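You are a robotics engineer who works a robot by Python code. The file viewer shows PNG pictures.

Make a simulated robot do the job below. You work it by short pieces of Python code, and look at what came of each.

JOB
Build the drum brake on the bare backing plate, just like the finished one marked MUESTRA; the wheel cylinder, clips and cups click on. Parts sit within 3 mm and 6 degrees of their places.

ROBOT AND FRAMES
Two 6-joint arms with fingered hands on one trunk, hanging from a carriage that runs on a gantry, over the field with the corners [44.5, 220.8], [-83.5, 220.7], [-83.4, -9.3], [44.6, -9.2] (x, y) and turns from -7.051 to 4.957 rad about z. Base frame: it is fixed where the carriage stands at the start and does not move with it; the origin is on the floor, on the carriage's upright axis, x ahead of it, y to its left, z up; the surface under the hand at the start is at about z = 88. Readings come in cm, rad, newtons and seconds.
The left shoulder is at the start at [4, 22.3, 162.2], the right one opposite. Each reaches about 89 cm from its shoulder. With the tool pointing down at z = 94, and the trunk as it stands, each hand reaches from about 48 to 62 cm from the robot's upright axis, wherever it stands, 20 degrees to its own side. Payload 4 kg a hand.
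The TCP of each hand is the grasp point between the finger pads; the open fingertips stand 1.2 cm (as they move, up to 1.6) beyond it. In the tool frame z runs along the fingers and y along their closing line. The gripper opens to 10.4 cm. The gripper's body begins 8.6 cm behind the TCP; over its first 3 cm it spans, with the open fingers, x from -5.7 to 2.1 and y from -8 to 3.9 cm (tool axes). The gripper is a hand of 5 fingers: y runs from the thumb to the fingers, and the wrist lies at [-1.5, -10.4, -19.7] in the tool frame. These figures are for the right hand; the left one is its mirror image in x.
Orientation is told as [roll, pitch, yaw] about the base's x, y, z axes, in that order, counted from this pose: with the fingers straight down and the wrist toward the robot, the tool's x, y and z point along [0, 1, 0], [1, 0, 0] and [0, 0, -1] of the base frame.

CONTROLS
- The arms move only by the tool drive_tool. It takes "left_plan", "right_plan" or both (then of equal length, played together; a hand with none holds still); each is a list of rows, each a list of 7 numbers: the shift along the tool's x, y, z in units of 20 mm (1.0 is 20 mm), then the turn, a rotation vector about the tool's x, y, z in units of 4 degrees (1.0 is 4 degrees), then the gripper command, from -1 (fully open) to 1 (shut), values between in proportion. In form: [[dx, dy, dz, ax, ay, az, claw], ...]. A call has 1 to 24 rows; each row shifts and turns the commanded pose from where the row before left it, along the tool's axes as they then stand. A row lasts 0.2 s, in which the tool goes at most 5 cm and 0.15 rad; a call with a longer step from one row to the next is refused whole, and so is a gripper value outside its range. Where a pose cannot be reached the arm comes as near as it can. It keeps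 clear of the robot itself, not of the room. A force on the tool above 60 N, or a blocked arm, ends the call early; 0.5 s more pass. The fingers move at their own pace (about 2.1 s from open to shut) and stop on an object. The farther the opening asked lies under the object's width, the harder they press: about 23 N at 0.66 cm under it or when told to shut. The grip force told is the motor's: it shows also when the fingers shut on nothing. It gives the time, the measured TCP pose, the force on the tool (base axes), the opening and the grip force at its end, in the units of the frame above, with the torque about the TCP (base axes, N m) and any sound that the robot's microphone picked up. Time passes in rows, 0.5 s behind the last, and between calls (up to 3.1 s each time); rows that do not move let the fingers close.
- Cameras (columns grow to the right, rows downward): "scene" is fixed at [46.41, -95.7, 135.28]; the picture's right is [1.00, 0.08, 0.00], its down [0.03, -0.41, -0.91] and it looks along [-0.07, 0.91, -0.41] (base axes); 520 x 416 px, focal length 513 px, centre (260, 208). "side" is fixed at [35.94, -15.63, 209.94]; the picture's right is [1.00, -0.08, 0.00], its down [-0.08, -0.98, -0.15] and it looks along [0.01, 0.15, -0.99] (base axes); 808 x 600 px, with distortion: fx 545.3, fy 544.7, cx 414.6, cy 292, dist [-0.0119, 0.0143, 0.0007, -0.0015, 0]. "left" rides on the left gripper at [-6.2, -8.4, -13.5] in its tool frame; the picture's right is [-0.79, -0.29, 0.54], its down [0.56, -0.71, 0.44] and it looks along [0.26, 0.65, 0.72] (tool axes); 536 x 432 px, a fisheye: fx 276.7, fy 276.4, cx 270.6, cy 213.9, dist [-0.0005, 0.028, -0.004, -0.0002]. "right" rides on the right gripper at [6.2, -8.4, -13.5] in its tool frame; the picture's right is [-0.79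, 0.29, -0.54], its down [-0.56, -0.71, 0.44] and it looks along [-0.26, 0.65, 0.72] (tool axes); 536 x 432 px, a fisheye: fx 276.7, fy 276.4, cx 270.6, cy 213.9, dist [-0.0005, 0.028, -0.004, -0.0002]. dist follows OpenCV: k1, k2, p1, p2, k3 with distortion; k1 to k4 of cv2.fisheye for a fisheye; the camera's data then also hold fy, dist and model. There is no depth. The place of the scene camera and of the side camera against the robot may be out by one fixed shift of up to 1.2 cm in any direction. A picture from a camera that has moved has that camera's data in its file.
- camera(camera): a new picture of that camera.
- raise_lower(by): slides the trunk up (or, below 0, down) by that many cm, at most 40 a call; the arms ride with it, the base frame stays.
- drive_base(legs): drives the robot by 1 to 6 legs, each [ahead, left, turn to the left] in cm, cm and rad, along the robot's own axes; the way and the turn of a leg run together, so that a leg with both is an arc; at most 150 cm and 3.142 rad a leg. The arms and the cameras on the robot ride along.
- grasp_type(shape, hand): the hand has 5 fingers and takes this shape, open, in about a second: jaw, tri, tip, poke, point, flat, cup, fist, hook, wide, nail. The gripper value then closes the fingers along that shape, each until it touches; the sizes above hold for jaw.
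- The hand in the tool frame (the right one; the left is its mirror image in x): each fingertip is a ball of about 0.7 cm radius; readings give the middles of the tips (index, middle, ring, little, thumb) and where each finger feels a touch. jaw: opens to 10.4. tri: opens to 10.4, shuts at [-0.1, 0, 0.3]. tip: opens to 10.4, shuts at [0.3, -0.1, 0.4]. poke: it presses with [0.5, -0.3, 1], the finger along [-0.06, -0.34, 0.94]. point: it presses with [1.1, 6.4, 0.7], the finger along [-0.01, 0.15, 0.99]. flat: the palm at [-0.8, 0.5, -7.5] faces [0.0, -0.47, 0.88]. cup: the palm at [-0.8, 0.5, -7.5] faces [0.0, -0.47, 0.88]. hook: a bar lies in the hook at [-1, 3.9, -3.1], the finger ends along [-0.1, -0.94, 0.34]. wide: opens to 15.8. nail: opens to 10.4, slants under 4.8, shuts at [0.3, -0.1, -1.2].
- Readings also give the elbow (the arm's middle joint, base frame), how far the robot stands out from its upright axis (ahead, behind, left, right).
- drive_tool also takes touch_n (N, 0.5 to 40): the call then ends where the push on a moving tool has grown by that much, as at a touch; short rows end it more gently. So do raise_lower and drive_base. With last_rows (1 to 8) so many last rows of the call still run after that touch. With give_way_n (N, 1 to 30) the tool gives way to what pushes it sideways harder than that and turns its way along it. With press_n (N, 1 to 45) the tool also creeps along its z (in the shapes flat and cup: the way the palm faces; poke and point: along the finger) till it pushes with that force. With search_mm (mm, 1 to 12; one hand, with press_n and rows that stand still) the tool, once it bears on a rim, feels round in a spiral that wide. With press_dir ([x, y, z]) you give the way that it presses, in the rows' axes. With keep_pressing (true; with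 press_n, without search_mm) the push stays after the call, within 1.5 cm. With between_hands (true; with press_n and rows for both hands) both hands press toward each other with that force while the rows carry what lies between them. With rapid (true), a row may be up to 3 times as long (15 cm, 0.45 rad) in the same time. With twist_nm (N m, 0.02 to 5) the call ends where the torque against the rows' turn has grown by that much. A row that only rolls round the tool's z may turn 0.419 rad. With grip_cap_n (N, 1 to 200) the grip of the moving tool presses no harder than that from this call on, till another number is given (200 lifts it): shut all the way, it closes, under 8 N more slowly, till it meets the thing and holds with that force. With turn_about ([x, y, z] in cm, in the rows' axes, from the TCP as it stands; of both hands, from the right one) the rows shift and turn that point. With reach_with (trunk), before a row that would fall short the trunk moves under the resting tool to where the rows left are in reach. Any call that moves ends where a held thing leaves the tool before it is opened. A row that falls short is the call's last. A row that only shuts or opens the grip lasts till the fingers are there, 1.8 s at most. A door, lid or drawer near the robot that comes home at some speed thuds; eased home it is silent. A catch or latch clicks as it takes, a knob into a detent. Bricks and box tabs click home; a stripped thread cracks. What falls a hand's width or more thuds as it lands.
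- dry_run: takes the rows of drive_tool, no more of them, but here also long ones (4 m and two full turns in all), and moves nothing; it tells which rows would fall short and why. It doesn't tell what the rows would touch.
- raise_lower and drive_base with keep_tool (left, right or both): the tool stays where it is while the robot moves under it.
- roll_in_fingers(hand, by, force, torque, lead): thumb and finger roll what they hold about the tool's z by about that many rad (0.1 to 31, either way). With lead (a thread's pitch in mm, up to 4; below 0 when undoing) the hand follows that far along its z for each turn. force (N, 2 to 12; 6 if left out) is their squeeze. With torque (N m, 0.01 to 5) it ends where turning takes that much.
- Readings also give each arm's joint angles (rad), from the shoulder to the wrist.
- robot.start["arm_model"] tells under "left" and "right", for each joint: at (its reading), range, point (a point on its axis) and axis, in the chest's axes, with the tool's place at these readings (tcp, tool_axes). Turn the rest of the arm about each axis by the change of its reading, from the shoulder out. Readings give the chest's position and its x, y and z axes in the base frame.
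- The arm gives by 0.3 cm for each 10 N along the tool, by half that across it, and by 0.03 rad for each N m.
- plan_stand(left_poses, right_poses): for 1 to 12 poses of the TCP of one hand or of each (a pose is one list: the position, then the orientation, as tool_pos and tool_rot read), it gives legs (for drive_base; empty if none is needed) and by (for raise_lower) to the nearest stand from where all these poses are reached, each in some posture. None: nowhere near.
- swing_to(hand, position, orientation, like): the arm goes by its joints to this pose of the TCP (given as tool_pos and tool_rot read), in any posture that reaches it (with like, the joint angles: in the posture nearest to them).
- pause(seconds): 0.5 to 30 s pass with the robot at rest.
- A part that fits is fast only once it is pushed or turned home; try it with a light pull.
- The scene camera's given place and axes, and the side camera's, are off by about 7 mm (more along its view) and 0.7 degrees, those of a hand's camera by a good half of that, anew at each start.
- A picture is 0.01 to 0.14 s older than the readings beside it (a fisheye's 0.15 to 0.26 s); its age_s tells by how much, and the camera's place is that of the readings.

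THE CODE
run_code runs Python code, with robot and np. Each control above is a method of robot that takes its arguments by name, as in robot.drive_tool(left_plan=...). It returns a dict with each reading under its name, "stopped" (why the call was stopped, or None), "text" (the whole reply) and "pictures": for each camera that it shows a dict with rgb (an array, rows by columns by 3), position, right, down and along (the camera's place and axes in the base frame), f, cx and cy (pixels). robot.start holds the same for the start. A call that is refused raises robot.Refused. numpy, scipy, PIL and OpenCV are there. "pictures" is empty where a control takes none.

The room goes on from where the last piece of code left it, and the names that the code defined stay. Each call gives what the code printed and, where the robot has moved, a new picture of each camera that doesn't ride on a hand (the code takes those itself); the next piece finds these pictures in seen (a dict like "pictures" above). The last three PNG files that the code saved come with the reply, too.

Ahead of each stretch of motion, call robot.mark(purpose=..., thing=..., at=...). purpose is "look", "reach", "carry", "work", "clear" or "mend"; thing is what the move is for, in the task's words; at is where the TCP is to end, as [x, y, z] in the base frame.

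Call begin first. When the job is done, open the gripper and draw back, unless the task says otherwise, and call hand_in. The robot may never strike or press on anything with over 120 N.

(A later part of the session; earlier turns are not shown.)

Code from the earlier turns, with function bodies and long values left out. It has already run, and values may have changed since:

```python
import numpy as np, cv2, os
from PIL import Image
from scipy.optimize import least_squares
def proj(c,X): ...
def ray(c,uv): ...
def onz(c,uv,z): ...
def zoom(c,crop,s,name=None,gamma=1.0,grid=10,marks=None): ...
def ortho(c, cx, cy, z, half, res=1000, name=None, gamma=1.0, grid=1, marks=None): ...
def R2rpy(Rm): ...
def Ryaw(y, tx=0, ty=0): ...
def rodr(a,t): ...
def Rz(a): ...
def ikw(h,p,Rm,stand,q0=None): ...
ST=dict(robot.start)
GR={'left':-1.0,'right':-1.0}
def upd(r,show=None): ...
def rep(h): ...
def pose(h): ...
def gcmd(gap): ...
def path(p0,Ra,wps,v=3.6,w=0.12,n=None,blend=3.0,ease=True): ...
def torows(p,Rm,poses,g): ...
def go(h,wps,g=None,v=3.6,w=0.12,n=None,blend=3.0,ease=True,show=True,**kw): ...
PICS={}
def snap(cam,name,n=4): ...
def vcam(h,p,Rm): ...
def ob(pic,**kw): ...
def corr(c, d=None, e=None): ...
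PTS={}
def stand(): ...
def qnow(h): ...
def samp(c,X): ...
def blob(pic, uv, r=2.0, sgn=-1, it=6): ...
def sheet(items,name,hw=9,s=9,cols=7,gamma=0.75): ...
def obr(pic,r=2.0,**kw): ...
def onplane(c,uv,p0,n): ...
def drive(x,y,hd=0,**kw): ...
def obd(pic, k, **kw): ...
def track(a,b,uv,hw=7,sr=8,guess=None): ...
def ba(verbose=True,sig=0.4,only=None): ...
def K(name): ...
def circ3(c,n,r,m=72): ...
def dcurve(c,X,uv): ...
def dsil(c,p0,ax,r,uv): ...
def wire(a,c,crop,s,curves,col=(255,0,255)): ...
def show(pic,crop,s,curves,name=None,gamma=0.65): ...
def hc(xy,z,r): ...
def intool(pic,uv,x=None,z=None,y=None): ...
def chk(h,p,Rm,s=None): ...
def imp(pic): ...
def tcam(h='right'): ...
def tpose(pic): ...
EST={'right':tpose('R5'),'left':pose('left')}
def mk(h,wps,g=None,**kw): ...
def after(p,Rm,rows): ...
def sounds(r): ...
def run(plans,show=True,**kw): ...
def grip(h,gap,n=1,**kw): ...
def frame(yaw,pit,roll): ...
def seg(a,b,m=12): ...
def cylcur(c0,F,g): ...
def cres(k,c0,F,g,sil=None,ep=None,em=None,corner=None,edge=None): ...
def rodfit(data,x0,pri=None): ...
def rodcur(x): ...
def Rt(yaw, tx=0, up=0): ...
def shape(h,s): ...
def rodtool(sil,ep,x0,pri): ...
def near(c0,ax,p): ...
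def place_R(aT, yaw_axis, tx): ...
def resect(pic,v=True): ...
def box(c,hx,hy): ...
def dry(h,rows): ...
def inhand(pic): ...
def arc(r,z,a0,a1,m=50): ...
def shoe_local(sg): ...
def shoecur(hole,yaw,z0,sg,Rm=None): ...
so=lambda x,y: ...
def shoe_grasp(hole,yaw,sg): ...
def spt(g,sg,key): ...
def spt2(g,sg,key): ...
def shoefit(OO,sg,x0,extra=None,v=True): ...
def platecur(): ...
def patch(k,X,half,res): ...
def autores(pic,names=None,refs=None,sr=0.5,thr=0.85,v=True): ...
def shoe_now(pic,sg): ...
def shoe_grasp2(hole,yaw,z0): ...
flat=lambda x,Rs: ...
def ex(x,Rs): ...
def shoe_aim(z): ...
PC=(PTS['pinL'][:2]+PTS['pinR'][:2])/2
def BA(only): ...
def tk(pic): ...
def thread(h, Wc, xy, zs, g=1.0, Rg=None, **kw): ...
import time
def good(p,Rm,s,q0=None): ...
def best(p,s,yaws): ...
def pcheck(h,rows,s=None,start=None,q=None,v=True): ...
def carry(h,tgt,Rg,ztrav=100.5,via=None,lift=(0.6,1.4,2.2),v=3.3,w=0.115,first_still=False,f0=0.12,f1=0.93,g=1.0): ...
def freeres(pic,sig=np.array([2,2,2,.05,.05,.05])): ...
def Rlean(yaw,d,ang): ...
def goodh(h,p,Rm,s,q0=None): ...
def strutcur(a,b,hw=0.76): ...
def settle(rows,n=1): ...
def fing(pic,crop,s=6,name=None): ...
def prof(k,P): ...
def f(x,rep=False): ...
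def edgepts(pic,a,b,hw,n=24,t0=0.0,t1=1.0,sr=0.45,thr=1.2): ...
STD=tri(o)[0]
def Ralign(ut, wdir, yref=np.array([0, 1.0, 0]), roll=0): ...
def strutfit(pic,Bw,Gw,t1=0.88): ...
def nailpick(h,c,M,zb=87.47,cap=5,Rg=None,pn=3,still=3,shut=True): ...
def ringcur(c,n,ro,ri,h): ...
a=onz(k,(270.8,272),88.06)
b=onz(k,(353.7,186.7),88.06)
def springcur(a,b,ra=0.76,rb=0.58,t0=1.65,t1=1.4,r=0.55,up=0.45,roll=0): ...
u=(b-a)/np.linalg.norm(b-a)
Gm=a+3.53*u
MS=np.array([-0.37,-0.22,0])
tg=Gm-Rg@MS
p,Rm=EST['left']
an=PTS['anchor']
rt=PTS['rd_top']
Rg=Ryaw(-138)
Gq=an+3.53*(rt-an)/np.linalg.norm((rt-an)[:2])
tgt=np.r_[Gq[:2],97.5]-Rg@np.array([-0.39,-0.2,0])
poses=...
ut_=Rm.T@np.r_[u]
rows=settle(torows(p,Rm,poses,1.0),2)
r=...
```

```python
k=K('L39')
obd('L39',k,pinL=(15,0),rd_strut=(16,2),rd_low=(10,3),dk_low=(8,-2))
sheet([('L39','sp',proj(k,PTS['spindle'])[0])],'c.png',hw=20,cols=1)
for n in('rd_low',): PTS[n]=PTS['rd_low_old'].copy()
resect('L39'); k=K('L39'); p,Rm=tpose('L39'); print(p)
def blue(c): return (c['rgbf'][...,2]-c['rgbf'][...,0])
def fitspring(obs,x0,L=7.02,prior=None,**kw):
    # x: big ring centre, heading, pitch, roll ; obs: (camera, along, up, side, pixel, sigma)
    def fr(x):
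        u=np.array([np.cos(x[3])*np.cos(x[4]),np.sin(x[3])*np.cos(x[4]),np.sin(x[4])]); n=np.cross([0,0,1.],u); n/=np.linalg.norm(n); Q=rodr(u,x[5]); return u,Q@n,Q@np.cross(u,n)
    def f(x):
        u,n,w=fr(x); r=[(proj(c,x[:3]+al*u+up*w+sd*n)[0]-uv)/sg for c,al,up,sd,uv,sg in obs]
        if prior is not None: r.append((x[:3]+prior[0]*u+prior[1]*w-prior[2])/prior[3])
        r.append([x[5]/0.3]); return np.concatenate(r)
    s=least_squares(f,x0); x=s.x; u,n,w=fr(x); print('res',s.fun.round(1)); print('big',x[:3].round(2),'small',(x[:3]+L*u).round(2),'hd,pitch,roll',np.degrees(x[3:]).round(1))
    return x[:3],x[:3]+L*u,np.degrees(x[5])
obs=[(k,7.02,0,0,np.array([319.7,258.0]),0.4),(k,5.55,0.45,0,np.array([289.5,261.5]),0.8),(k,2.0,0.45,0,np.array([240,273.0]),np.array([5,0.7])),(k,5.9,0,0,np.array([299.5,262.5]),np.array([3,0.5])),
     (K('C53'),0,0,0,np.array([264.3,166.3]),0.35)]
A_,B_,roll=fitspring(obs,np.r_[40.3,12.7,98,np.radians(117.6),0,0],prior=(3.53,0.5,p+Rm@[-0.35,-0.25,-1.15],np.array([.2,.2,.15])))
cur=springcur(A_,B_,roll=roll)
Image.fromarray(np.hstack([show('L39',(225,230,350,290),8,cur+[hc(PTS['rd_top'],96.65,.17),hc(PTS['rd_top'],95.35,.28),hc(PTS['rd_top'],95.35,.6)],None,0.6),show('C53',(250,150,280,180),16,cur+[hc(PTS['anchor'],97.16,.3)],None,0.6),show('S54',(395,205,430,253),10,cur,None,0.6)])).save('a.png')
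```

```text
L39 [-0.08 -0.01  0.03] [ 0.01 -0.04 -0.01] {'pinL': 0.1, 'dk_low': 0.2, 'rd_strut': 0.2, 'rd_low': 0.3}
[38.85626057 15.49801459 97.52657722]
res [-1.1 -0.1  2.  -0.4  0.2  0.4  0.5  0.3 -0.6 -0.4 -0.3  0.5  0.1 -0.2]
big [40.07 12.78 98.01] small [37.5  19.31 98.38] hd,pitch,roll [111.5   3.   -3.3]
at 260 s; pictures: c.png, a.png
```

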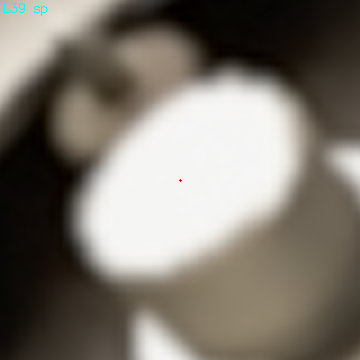

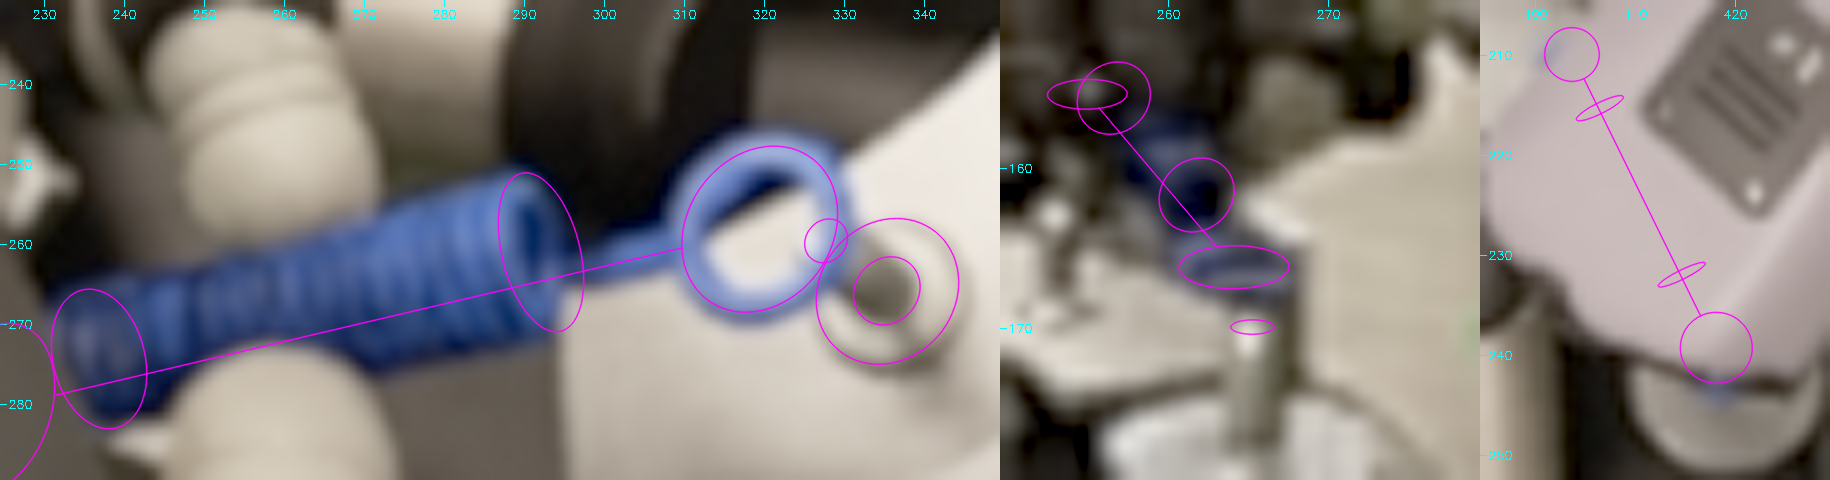

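```python
from scipy.ndimage import gaussian_filter
def sprframe(x):
    u=np.array([np.cos(x[3])*np.cos(x[4]),np.sin(x[3])*np.cos(x[4]),np.sin(x[4])]); n=np.cross([0,0,1.],u); n/=np.linalg.norm(n); Q=rodr(u,x[5]); return u,Q@n,Q@np.cross(u,n)
def sprmask(c,D,x,g):
    # soft silhouette of a spring for unit rays D; g: L, ra, rb, wire, t0, t1, r, up
    L,ra,rb,wr,t0,t1,r,up=g; u,n,w=sprframe(x); o=c['position']; t=np.linspace(0,2*np.pi,90,endpoint=False)[:,None]; A=x[:3]
    P=np.vstack([A+ra*(np.cos(t)*u+np.sin(t)*n),A+L*u+rb*(np.cos(t)*u+np.sin(t)*n),A+np.linspace(ra,t0+.2,20)[:,None]*u,A+np.linspace(L-t1-.2,L-rb,20)[:,None]*u])-o
    d=np.sqrt(np.maximum((P*P).sum(1)[None]-(D@P.T)**2,0)).min(1)-wr
    # body: signed distance of the ray from a cylinder, sampled near the closest approach
    q=A+up*w-o; du=D@u; qa=q@u; qd=D@q; s0=(qd-du*qa)/(1-du**2); best=np.full(len(D),9.)
    for ds in np.linspace(-0.75,0.75,15):
        X=(s0+ds)[:,None]*D-q; al=X@u; rad=np.linalg.norm(X-al[:,None]*u,axis=1)
        best=np.minimum(best,np.maximum(rad-r,np.maximum(t0-al,al-(L-t1))))
    px=np.linalg.norm(q+3.5*u)/c['f']
    return 1/(1+np.exp(np.clip(np.minimum(d,best)/(0.3*px),-30,30)))
def colmask(c,col):
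    R,G,B=[c['rgbf'][...,i] for i in range(3)]; S=R+G+B+30
    v={'b':(B-R)/S,'r':(R-np.maximum(G,B))/S,'g':(G-np.maximum(R,B))/S}[col]; lo,hi={'b':(-0.04,0.17),'r':(0.07,0.28),'g':(-0.02,0.12)}[col]
    return np.clip((v-lo)/(hi-lo),0,1)
def sprfit(views,x0,g0,col,free=(),prior=None,name=None,s=7):
    pre=[]
    for c,crop,excl in views:
        x0_,y0,x1,y1=crop; U,V=np.meshgrid(np.arange(x0_,x1),np.arange(y0,y1)); D=ray(c,np.stack([U.ravel(),V.ravel()],1).astype(float)); D/=np.linalg.norm(D,axis=1)[:,None]
        ok=np.ones(U.shape,bool)
        for poly in excl: m=np.zeros(U.shape,np.uint8); cv2.fillPoly(m,[np.array(poly,np.int32)-[x0_,y0]],1); ok&=m==0
        pre.append((c,D,U.shape,ok,colmask(c,col)[y0:y1,x0_:x1]))
    def un(z): g=np.array(g0,float); g[list(free)]=z[6:]; return z[:6],g
    def f(z):
        x,g=un(z); r=[(gaussian_filter(sprmask(c,D,x,g).reshape(sh),0.9)-M)[ok] for c,D,sh,ok,M in pre]
        if prior: r.append(prior(x,g))
        return np.concatenate(r)
    so=least_squares(f,np.r_[x0,np.array(g0)[list(free)]],x_scale=0.05,diff_step=None,max_nfev=25); x,g=un(so.x); u,n,w=sprframe(x)
    print('cost %.1f'%so.cost,'big',x[:3].round(2),'small',(x[:3]+g[0]*u).round(2),'hd,pitch,roll',np.degrees(x[3:]).round(1),'geom',g.round(2))
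    if name:
        ims=[]
        for (c,D,sh,ok,M),(_,crop,_2) in zip(pre,views):
            m=gaussian_filter(sprmask(c,D,x,g).reshape(sh),0.9); ims.append(cv2.resize((np.dstack([m,M,M*ok])*255).astype(np.uint8),None,fx=s,fy=s,interpolation=cv2.INTER_CUBIC))
        H=max(i.shape[0] for i in ims); Image.fromarray(np.hstack([np.pad(i,((0,H-i.shape[0]),(0,0),(0,0))) for i in ims])).save(name)
    return x,g
t0=time.time()
gB=[7.02,0.76,0.58,0.12,1.6,1.47,0.55,0.45]
x,gB=sprfit([(K('L38'),(250,172,372,292),[[(335,170),(375,170),(375,191),(346,180)],[(245,286),(290,286),(290,300),(245,300)]])],np.r_[a,np.radians(203.3),0,0],gB,'b',free=(0,1,2,3,4,5,6,7),prior=lambda x,g:np.array([(x[2]-88.06)/0.005,x[4]/0.002,x[5]/0.002,(g[7]-0.45)/0.03]),name='a.png')
print(time.time()-t0)
```

```text
cost 22.8 big [48.7  18.87 88.06] small [42.18 16.11 88.06] hd,pitch,roll [202.9  -0.    0. ] geom [7.07 0.73 0.54 0.17 1.65 1.37 0.57 0.42]
13.375490427017212
at 260 s; pictures: a.png
```

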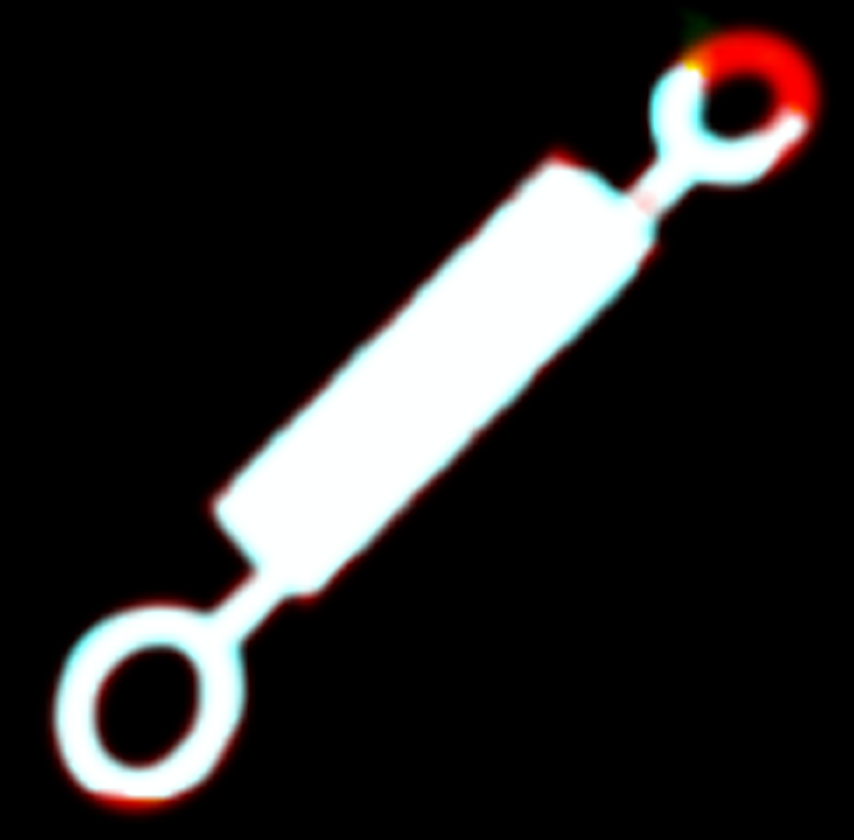

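```python
k=K('L39'); p,Rm=tpose('L39'); gB[0]=7.04
ex=[[(220,240),(229,240),(231,266),(237,290),(220,290)],[(245,272),(250,270),(270,270),(276,276),(276,290),(240,290),(243,281)],[(245,240),(274,240),(274,257),(268,262),(250,264)]]
Gp=p+Rm@[-0.35,-0.25,-1.15]
def pri(x,g):
    u,n,w=sprframe(x); return np.r_[(x[:3]+3.53*u+0.45*w-Gp)/np.array([.3,.3,.2]),(proj(K('C53'),x[:3])[0]-[264.3,166.3])/0.4]
x,g=sprfit([(k,(226,240,338,288),ex)],np.r_[A_,np.radians([111.5,3,0])],gB,'b',prior=pri,name='a.png',s=8)
u,n,w=sprframe(x); A_=x[:3]; B_=A_+g[0]*u; cur=springcur(A_,B_,0.73,0.55,1.65,1.37,roll=np.degrees(x[5])); print(pri(x,g).round(1))
Image.fromarray(np.hstack([show('L39',(225,230,350,290),8,cur,None,0.6),show('C53',(250,150,280,180),16,cur,None,0.6),show('S54',(395,205,430,253),10,cur,None,0.6)])).save('b.png')
```

```text
cost 46.7 big [39.98 12.73 98.13] small [37.46 19.3  98.36] hd,pitch,roll [111.    1.9   2.2] geom [7.04 0.73 0.54 0.17 1.65 1.37 0.57 0.42]
[-0.2  0.3  0.1 -1.5 -1.4]
at 260 s; pictures: a.png, b.png
```

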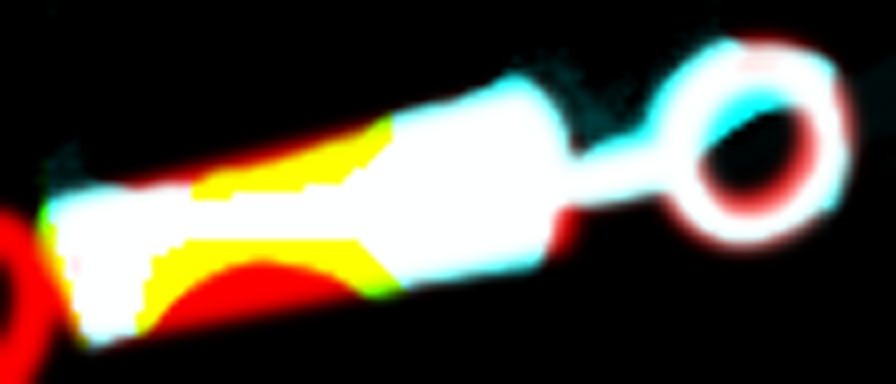

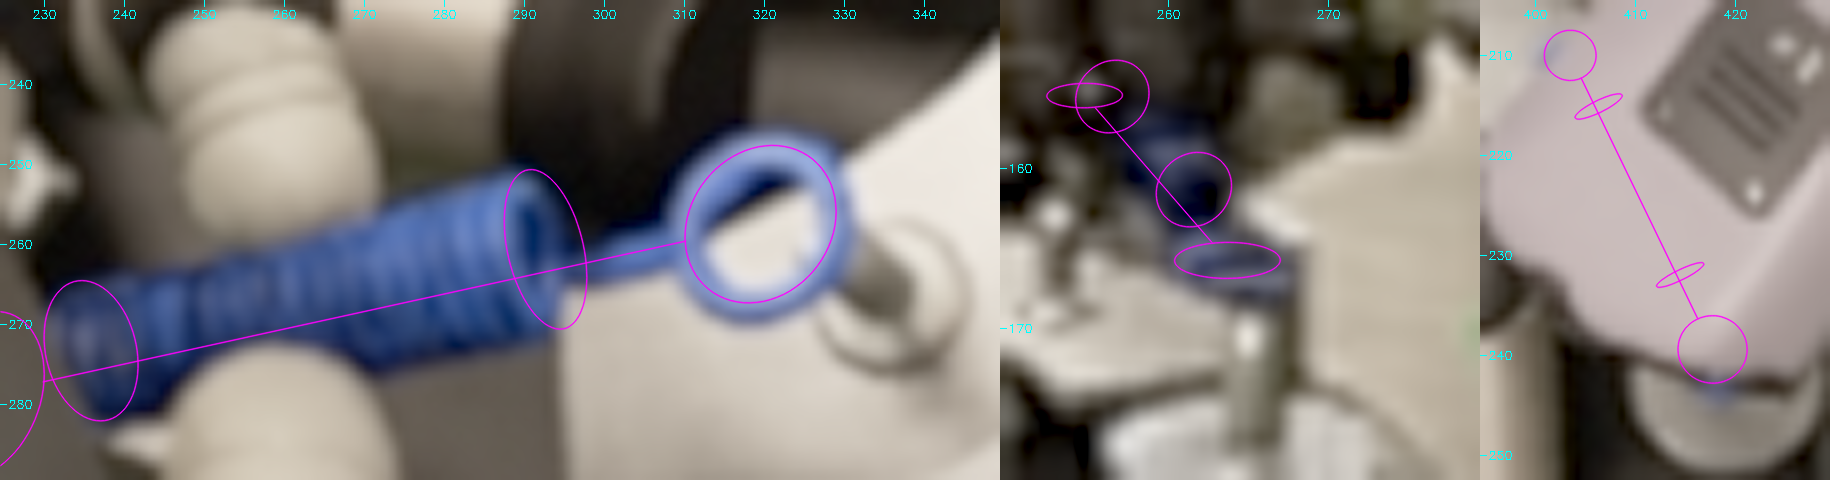

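```python
def align2(h,A,B,A2,B2,roll=0):
    # hand pose that takes the held part's points A,B (world, now) to A2,B2 (about their middles)
    p,Rm=EST[h]; u=(B-A)/np.linalg.norm(B-A); v=(B2-A2)/np.linalg.norm(B2-A2)
    def F(u): n=np.cross([0,0,1.],u); n/=np.linalg.norm(n); return np.stack([u,n,np.cross(u,n)],1)
    Q=rodr(v,np.radians(roll))@F(v)@F(u).T; return (A2+B2)/2+Q@(p-(A+B)/2),Q@Rm
EST['left']=tpose('L39'); p,Rm=EST['left']
A_=np.array([40.1,12.68,98.0]); B_=np.array([37.46,19.2,98.3]); At=Rm.T@(A_-p); Bt=Rm.T@(B_-p)
A2=np.array([40.32,12.72,97.0]); B2=np.array([37.06,18.95,97.0])
pg,Rg=align2('left',A_,B_,A2,B2); print(pg,np.degrees(R2rpy(Rg)))
ps=path(p,Rm,[(pg+[0,0,0.55],Rg)],n=3,ease=False)+[(pg+[0,0,z],Rg) for z in(0.35,0.15,0)]
robot.mark(purpose='carry',thing='blue spring',at=(pg-[0,0,1.2]).round(2).tolist())
r=run({'left':settle(torows(p,Rm,ps,1.0),1)},touch_n=2.5)
snap('left','L40',6); snap('side','S55',8); snap('scene','C54',8); print(autores('L40',refs=['L39'])[0]); p,Rm=tpose('L40')
cur=springcur(p+Rm@At,p+Rm@Bt,0.73,0.55,1.65,1.37); print(p+Rm@At,p+Rm@Bt)
Image.fromarray(np.hstack([show('L40',(225,230,350,290),8,cur[1:2]+[hc(PTS['rd_top'],96.65,.17)],None,0.6),show('C54',(250,150,280,180),16,[],None,0.6),show('S55',(395,205,430,253),10,cur[:2],None,0.6)])).save('b.png')
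```

```text
[38.820996   15.37933734 96.39581929] [   2.42825943   -0.9673732  -132.56817053]
  > left joints allow a turn about the tool's z of: [1.396, -4.538]
left t 261.9 pos [38.81, 15.39, 96.34] rpy [   2.3   -0.7 -132.6] F [0.2, 0.3, -0.3] gap 0.64 grip 7.9 q [-0.12  0.67  0.    1.42  1.36 -1.35 -1.74]
   read - aim [-0.01  0.01 -0.06  0.22 -0.09 -0.02] T [0.02, 0.01, -0.02]
L40 [-0.16 -0.08 -0.11] [ 0.1  -0.06 -0.1 ] {'pinL': 0.4, 'dk_low': 0.2, 'rd_strut': 0.5, 'rd_low': 0.7}
[38.82684628 15.29869335 96.38187588]
[40.3256998  12.63141709 96.97458036] [37.06985492 18.87391509 97.00090192]
at 262 s; pictures: scene, side, b.png
```

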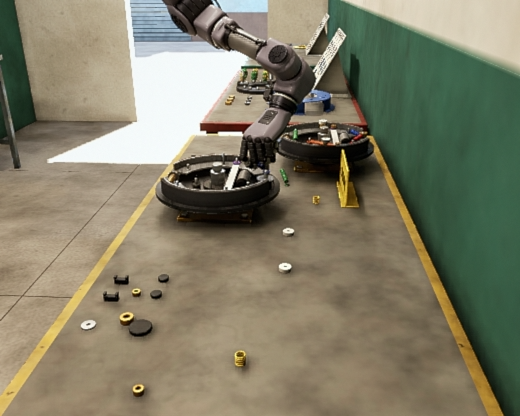

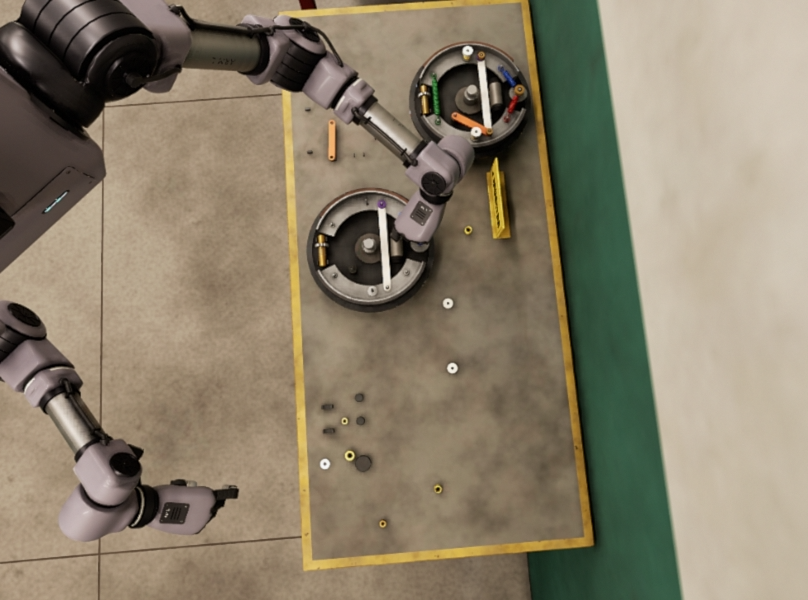

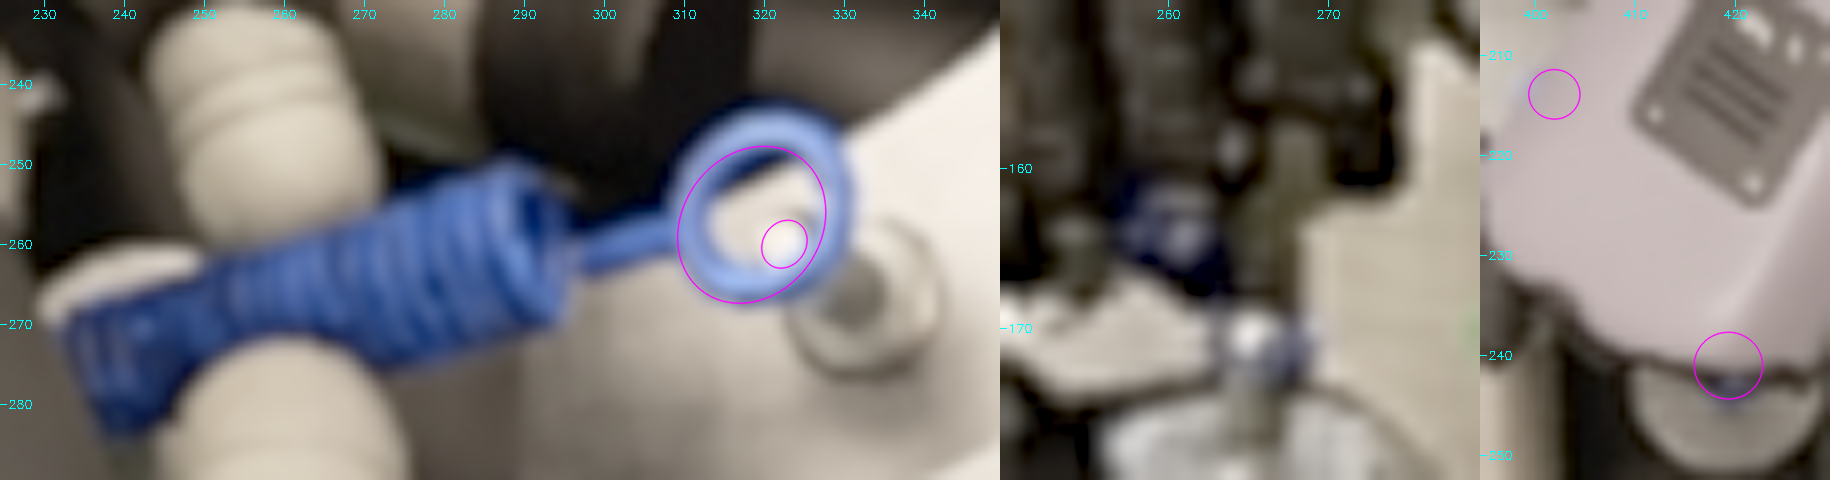

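```python
k=K('L40')
for z in(96.9,97.1,97.3): print(onz(k,(320,255),z),np.linalg.norm(onz(k,(320,255),z)-[40.35,12.68,96.95]))
print(onz(k,(322.8,260),96.65))
EST['left']=tpose('L40'); p,Rm=EST['left']; piv=np.array([40.33,12.68,97])
Q=rodr([0,0,1],np.radians(-1.2)); pg=piv+Q@(p-piv)+[0,0.04,0]; Rg=Q@Rm
ps=[(pg+[0,0,z],Rg) for z in(-0.05,-0.2,-0.35,-0.5,-0.65,-0.8)]
r=run({'left':settle(torows(p,Rm,ps,1.0),1)},touch_n=2.5); print(r.get('left_touch'))
snap('left','L41',6); snap('scene','C55',8); print(autores('L41',refs=['L39'])[0])
Image.fromarray(np.hstack([show('L41',(225,230,350,290),8,[],None,0.6),show('C55',(250,155,280,185),16,[],None,0.6)])).save('b.png')
```

```text
[36.89791744 18.8625729  96.9       ] 7.081213288511668
[36.93776194 18.98145924 97.1       ] 7.167583768712974
[36.97760644 19.10034557 97.3       ] 7.260604356153511
[37.07803721 18.98995869 96.65      ]
STOPPED: stopped in row 4 (left hand): the force on the tool changed by as much as was asked; the commanded pose now lies on the row's line, as far along as the tool got
  > left joints allow a turn about the tool's z of: [1.396, -4.538]
  > stopped in row 4 (left hand): the force on the tool changed by as much as was asked; the commanded pose now lies on the row's line, as far along as the tool got
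left t 263.3 pos [38.74, 15.52, 96.11] rpy [   2.3   -0.6 -133.6] F [0.3, -0.1, 1.2] gap 0.65 grip 7.9 q [-0.11  0.66  0.    1.41  1.35 -1.37 -1.76]
   read - aim [-0.14  0.15  0.53  0.16 -0.26  0.23] T [0.0, 0.03, -0.03]
[[-0.52, 0.41, -1.19], None, None, None, [-0.18, -0.91, -1.22]]
L41 [-0.11 -0.03  0.07] [ 0.01 -0.   -0.02] {'pinL': 0.1, 'dk_low': 0.6, 'rd_strut': 0.3, 'rd_low': 0.6}
[38.88927536 15.33295594 96.18101425]
at 263 s; pictures: scene, side, b.png
```

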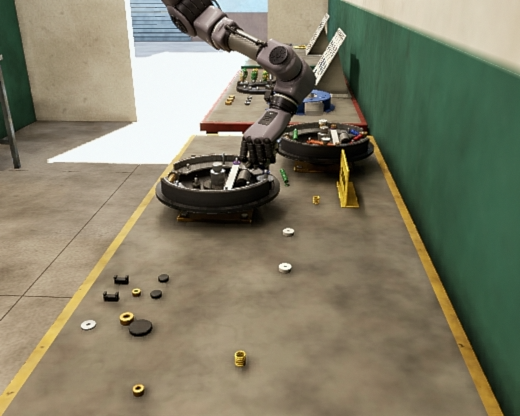

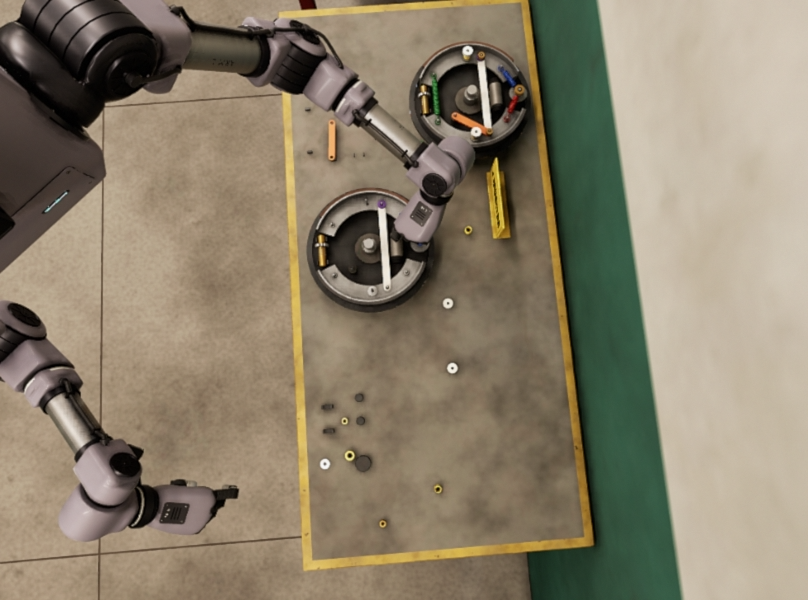

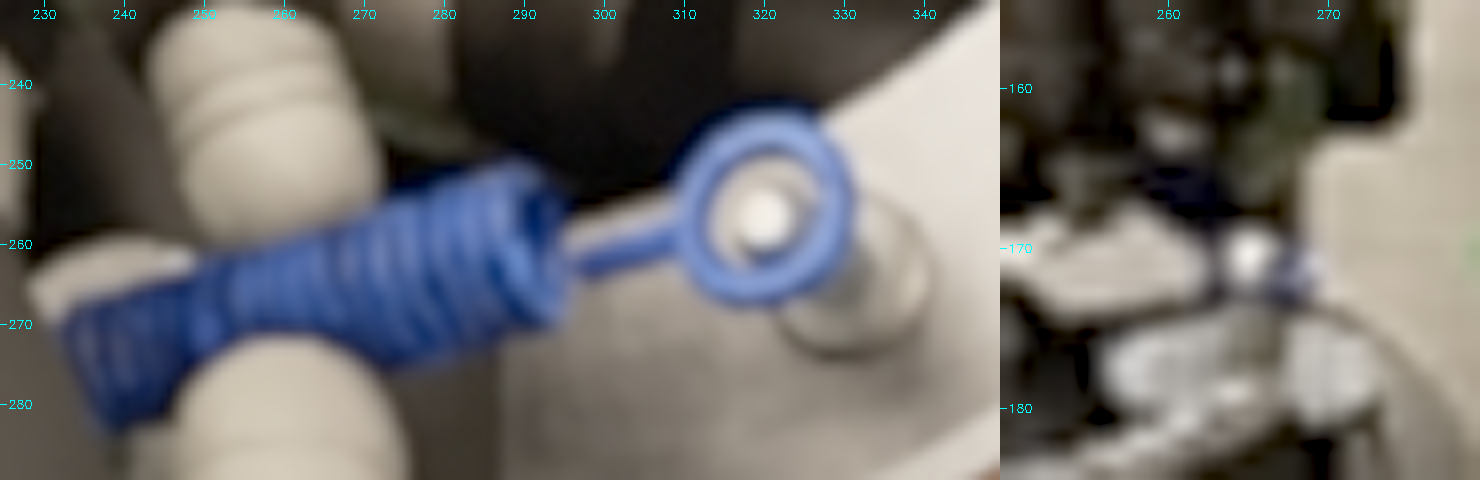

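```python
EST['left']=tpose('L41'); p,Rm=EST['left']; piv=np.array([38.7,15.85,96.75]); uq=np.array([np.cos(np.radians(117.6)),np.sin(np.radians(117.6)),0])
ps=[]
for f,dz in((0.3,0.05),(0.6,0.18),(0.85,0.33),(1,0.45),(1,0.5)):
    Q=rodr(uq,np.radians(-14*f)); ps.append((piv+Q@(p-piv)-[0,0,dz],Q@Rm))
rows=settle(torows(p,Rm,ps,1.0),1)
if pcheck('left',rows):
    r=run({'left':rows},touch_n=2.5); print(r.get('left_touch'))
    snap('left','L42',6); snap('scene','C56',8); print(autores('L42',refs=['L39'])[0])
    Image.fromarray(np.hstack([show('L42',(225,230,350,290),8,[],None,0.6),show('C56',(250,155,280,185),16,[],None,0.6)])).save('b.png')
```

```text
ik ok True n 6 min margin 0.68  min q2 0.59  min|q5| 1.27  min elbow 1.48  max step 0.10
STOPPED: stopped in row 5 (left hand): the force on the tool changed by as much as was asked; the commanded pose now lies on the row's line, as far along as the tool got
  > left joints allow a turn about the tool's z of: [1.396, -4.363]
  > stopped in row 5 (left hand): the force on the tool changed by as much as was asked; the commanded pose now lies on the row's line, as far along as the tool got
left t 264.8 pos [38.85, 15.49, 95.84] rpy [   6.     9.6 -133.3] F [0.9, 0.2, 0.0] gap 0.59 grip 7.9 q [-0.2   0.61  0.    1.58  1.11 -1.27 -1.65]
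   read - aim [-0.16  0.09  0.16 -1.54  2.64  0.02] T [0.01, -0.01, -0.01]
[[-0.52, 0.29, -1.26], None, None, None, [-0.17, -0.83, -1.19]]
L42 [-0.04  0.08  0.02] [-0.05 -0.02 -0.01] {'pinL': 0.2, 'dk_low': 0.3, 'rd_low': 0.3}
[38.95210892 15.42466049 95.77997695]
at 265 s; pictures: scene, side, b.png
```

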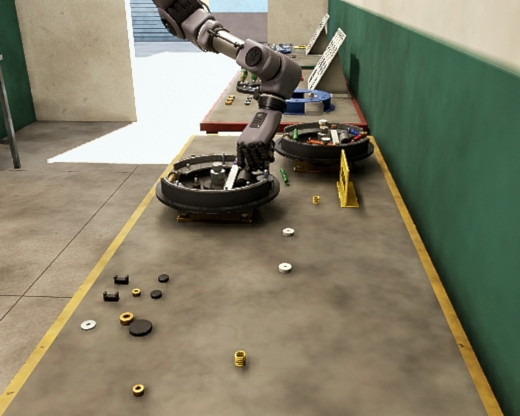

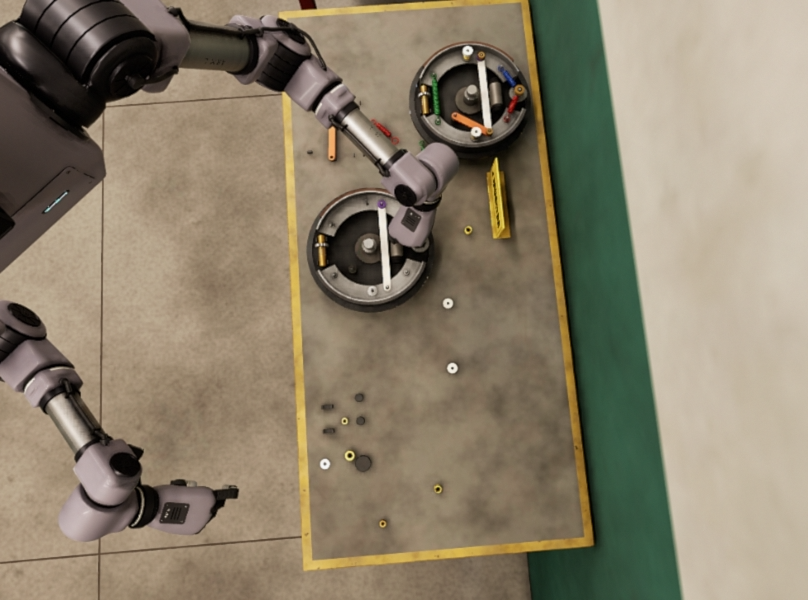

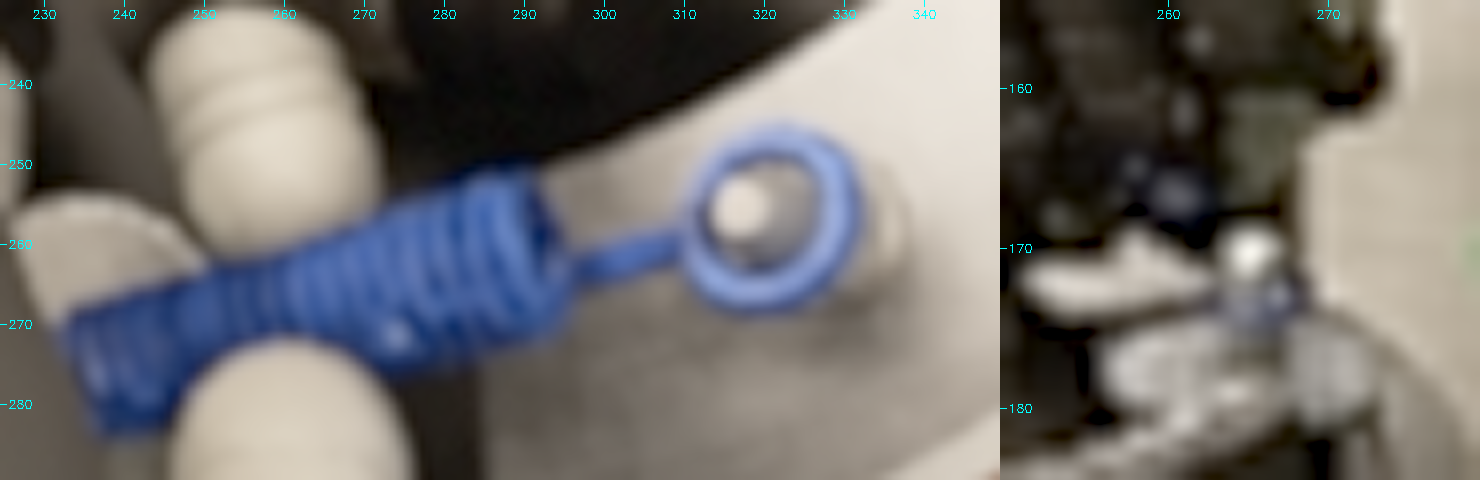

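```python
robot.mark(purpose='clear',thing='blue spring',at=[38.9,15.4,100])
r=grip('left',1.9,n=2); print(r.get('left_touch'))
snap('left','L43',6); snap('scene','C57',8); print(autores('L43',refs=['L39'])[0])
Image.fromarray(np.hstack([show('L43',(225,230,350,290),8,[],None,0.6),show('C57',(245,155,275,185),16,[],None,0.6)])).save('b.png')
```

```text
> right_mean force: [0.02, -0.11, -0.11]
  > left joints allow a turn about the tool's z of: [1.396, -4.363]
left t 266.4 pos [39.06, 15.56, 96.04] rpy [   6.1    9.5 -133.3] F [3.9, 2.6, 4.7] gap 2.15 grip 0.0 q [-0.2   0.62  0.    1.58  1.12 -1.28 -1.65]
   read - aim [ 0.21  0.07  0.2  -0.16 -0.   -0.02] T [-0.1, 0.22, -0.02]
[[-1.18, 3.51, -1.0], None, None, None, None]
L43 [-0.17  0.03 -0.01] [ 0.01 -0.01 -0.  ] {'pinL': 0.7, 'dk_low': 0.3, 'rd_strut': 1.1, 'rd_low': 0.4}
[39.23220415 15.5047433  96.06903075]
at 266 s; pictures: scene, side, b.png
```

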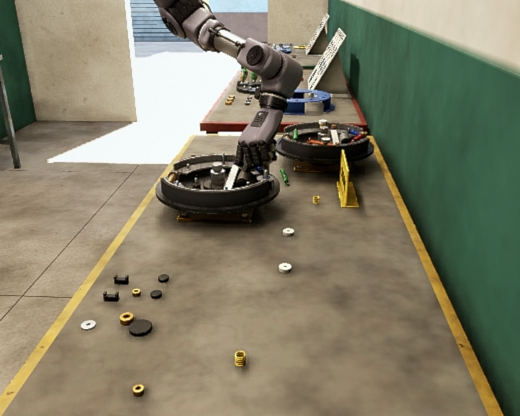

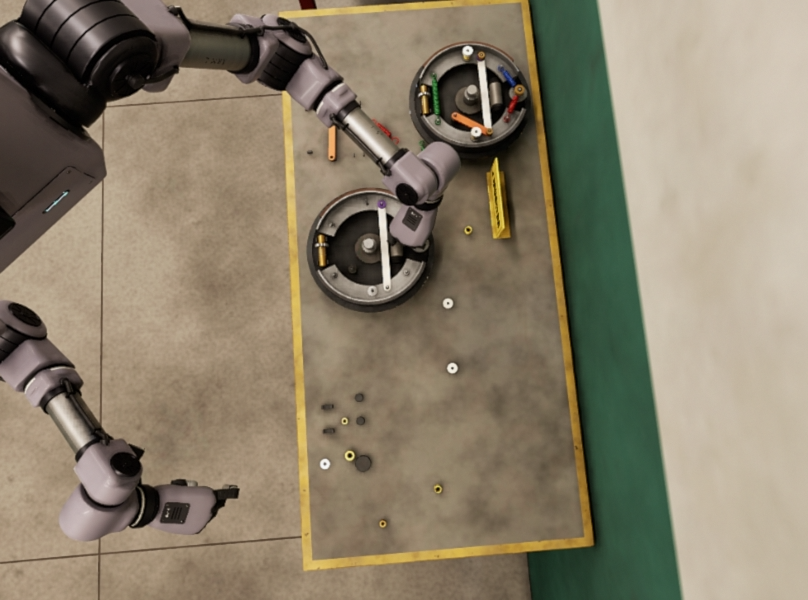

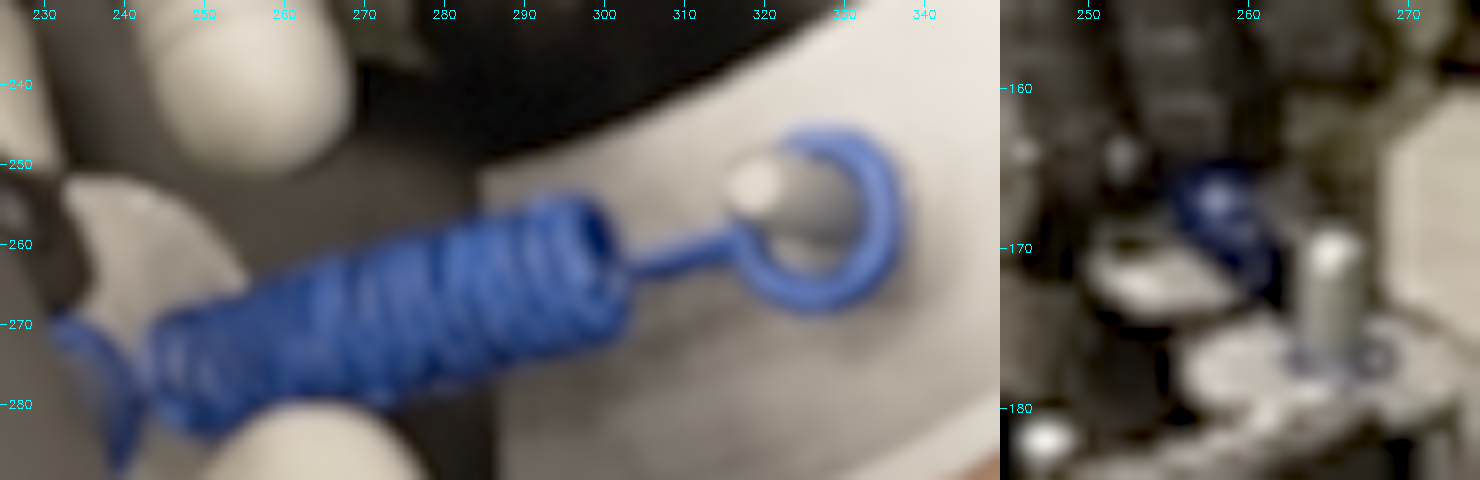

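```python
EST['left']=(np.array([38.95,15.42,95.78]),tpose('L43')[1]); p,Rm=EST['left']
Rg=Ryaw(-168); MS=np.array([-0.37,-0.2,0]); Gl=np.array([21.63,40.4,0]); tP=Gl-Rg@MS; tgt=np.r_[tP[:2],90.6]
poses=[(p+[0.15,0.1,0.9],Rm)]+path(p+[0.15,0.1,0.9],Rm,[(p+[0,0.3,4.3],Ryaw(-136)),([27,32,99.8],Ryaw(-160)),(np.r_[tP[:2],94],Rg),(tgt,Rg)],v=3.3,w=0.12,blend=2.5)
rows=settle(torows(p,Rm,poses,[gcmd(1.9)]*3+[gcmd(2.9)]*(len(poses)-3)),2)
robot.mark(purpose='reach',thing='orange lever',at=np.r_[tP[:2],87.75].round(2).tolist())
if pcheck('left',rows) and dry('left',rows):
    run({'left':rows})
    snap('left','L44',6); k=K('L44'); snap('side','S56',8)
    Image.fromarray(PICS['L44']['rgb']).resize((1072,864),Image.BICUBIC).save('a.png')
    nm=['anchor','pinL','post','rd_top','rd_strut','rd_low','levA','redBig','redSm','grA']
    sheet([('L44',n,proj(k,PTS[n])[0]) for n in nm]+[('L44','std',proj(k,STD)[0])],'b.png',hw=10,cols=6)
    Image.fromarray(np.hstack([ortho(K('S56'),37,14,95.6,7,600,gamma=0.7),ortho(K('S56'),62.02,47.1,95.6,7,600,gamma=0.7)])).save('c.png')
```

```text
ik ok True n 17 min margin 0.33  min q2 0.63  min|q5| 1.14  min elbow 1.51  max step 0.14
  > right_mean force: [0.3, 0.07, 0.06]
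  > left joints allow a turn about the tool's z of: [0.873, -1.745]
left t 270.1 pos [21.28, 39.97, 90.8] rpy [  -0.4   -0.2 -167.6] F [0.4, 0.7, 0.6] gap 2.85 grip 0.1 q [-0.72  0.75  0.    1.53  1.34 -1.26 -2.42]
   read - aim [-0.23 -0.03  0.2   0.36  0.25  0.35] T [0.01, 0.02, 0.0]
at 270 s; pictures: scene, side, a.png, b.png, c.png
```

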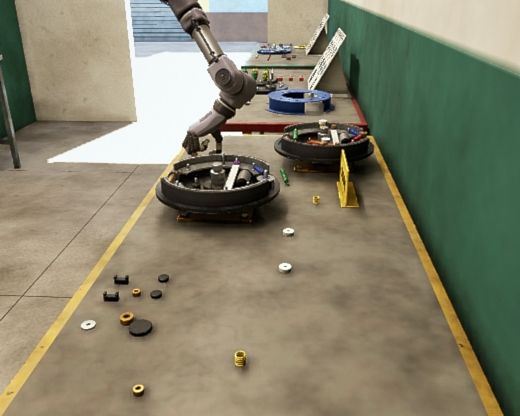

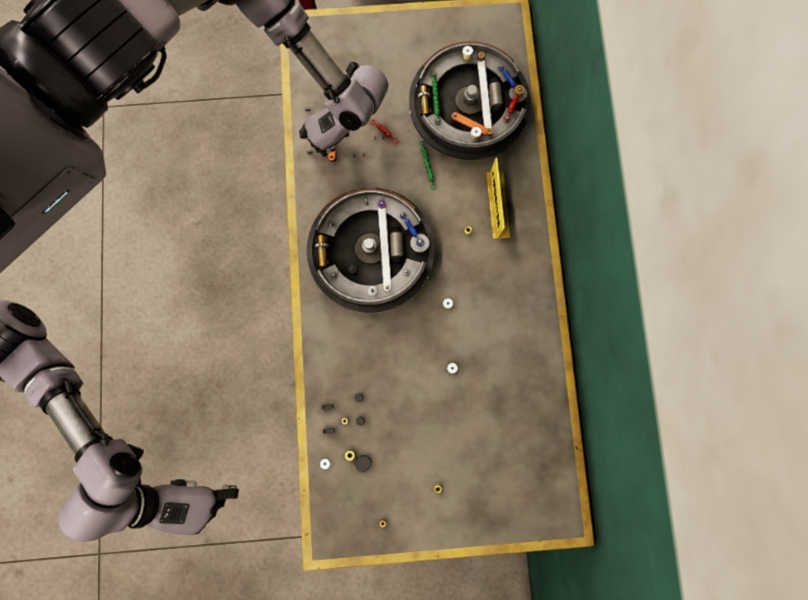

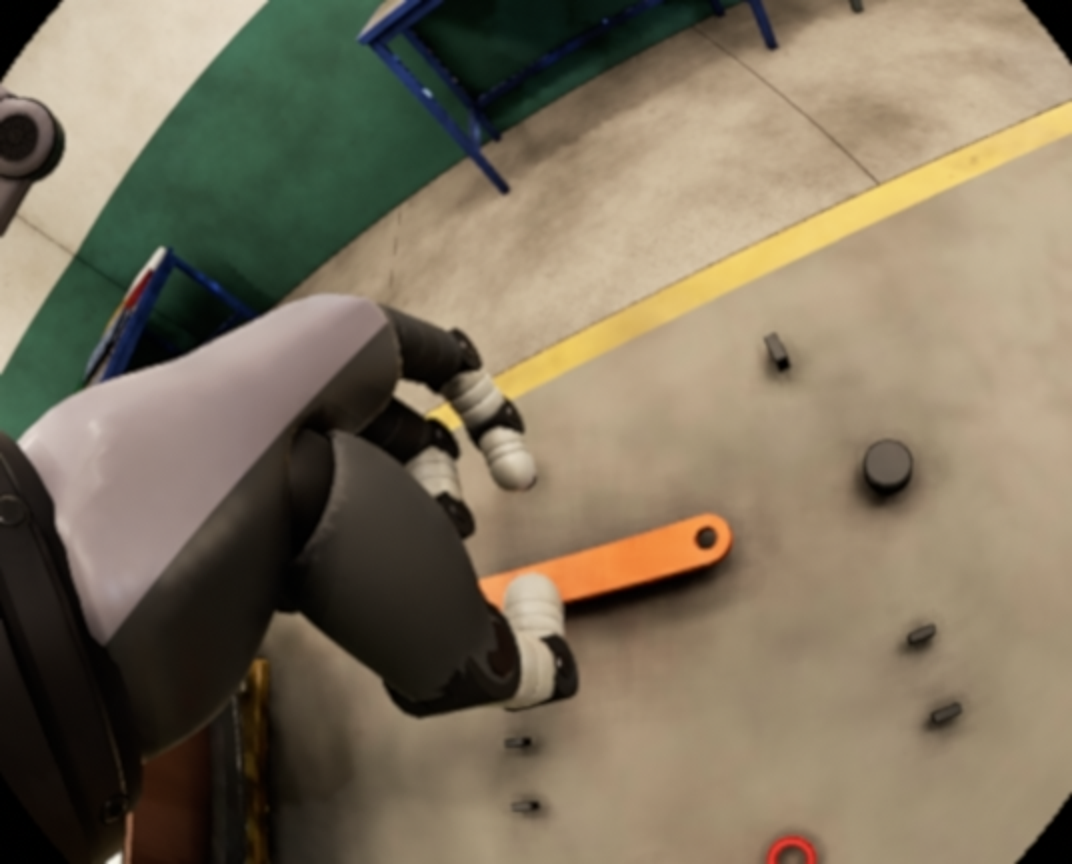

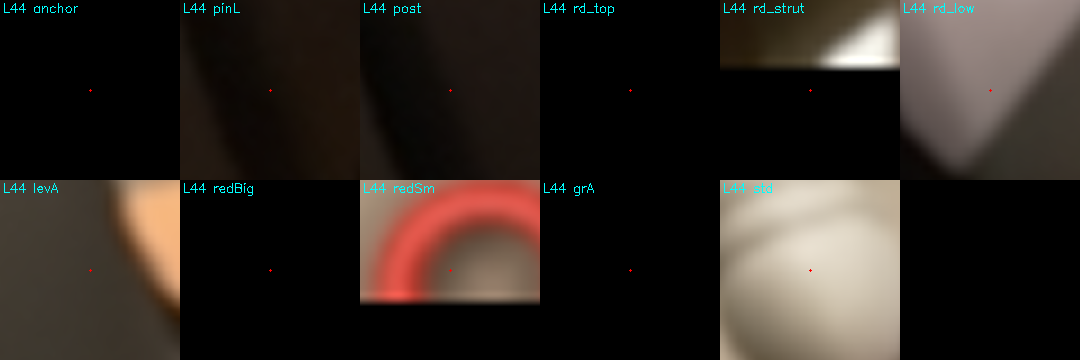

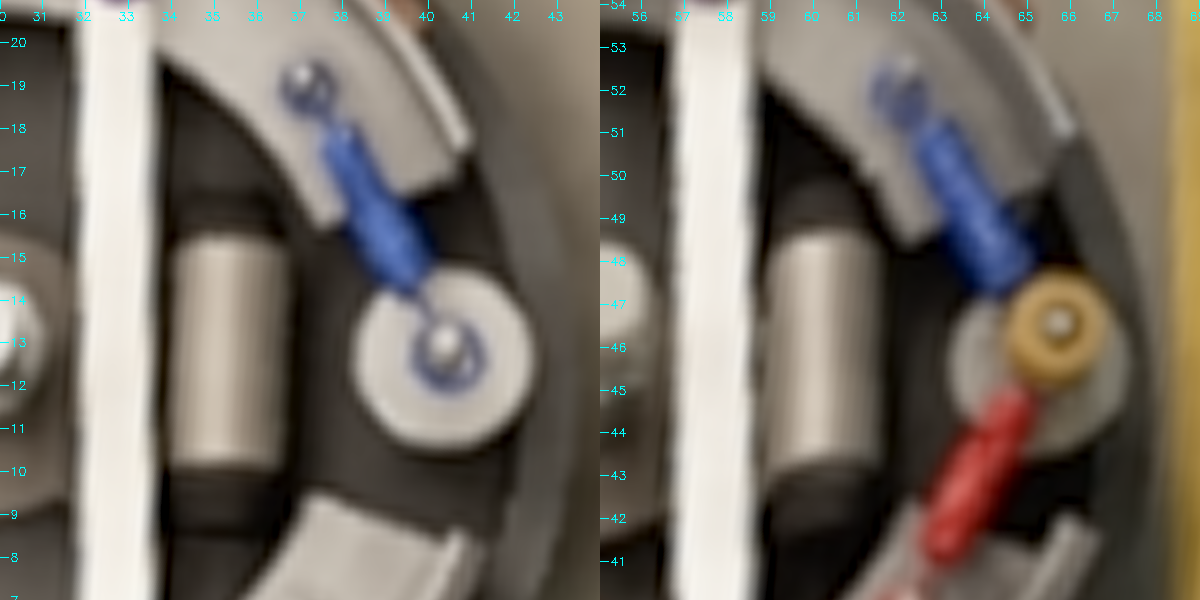

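```python
G_=dict(levB=np.array([21.6,44.7,89.24]),std2=np.array([16.45,48.5,88.74]),disc=np.array([21.6,50.3,88.6]))
items=[]
for n in('S45','L33','R17','R27','R28','L21','L44'):
    for g,X in G_.items():
        uv=proj(K(n),X)[0]; items.append((n,g,uv))
sheet(items,'a.png',hw=10,cols=6,gamma=0.8)
```

```text
at 270 s; pictures: a.png
```

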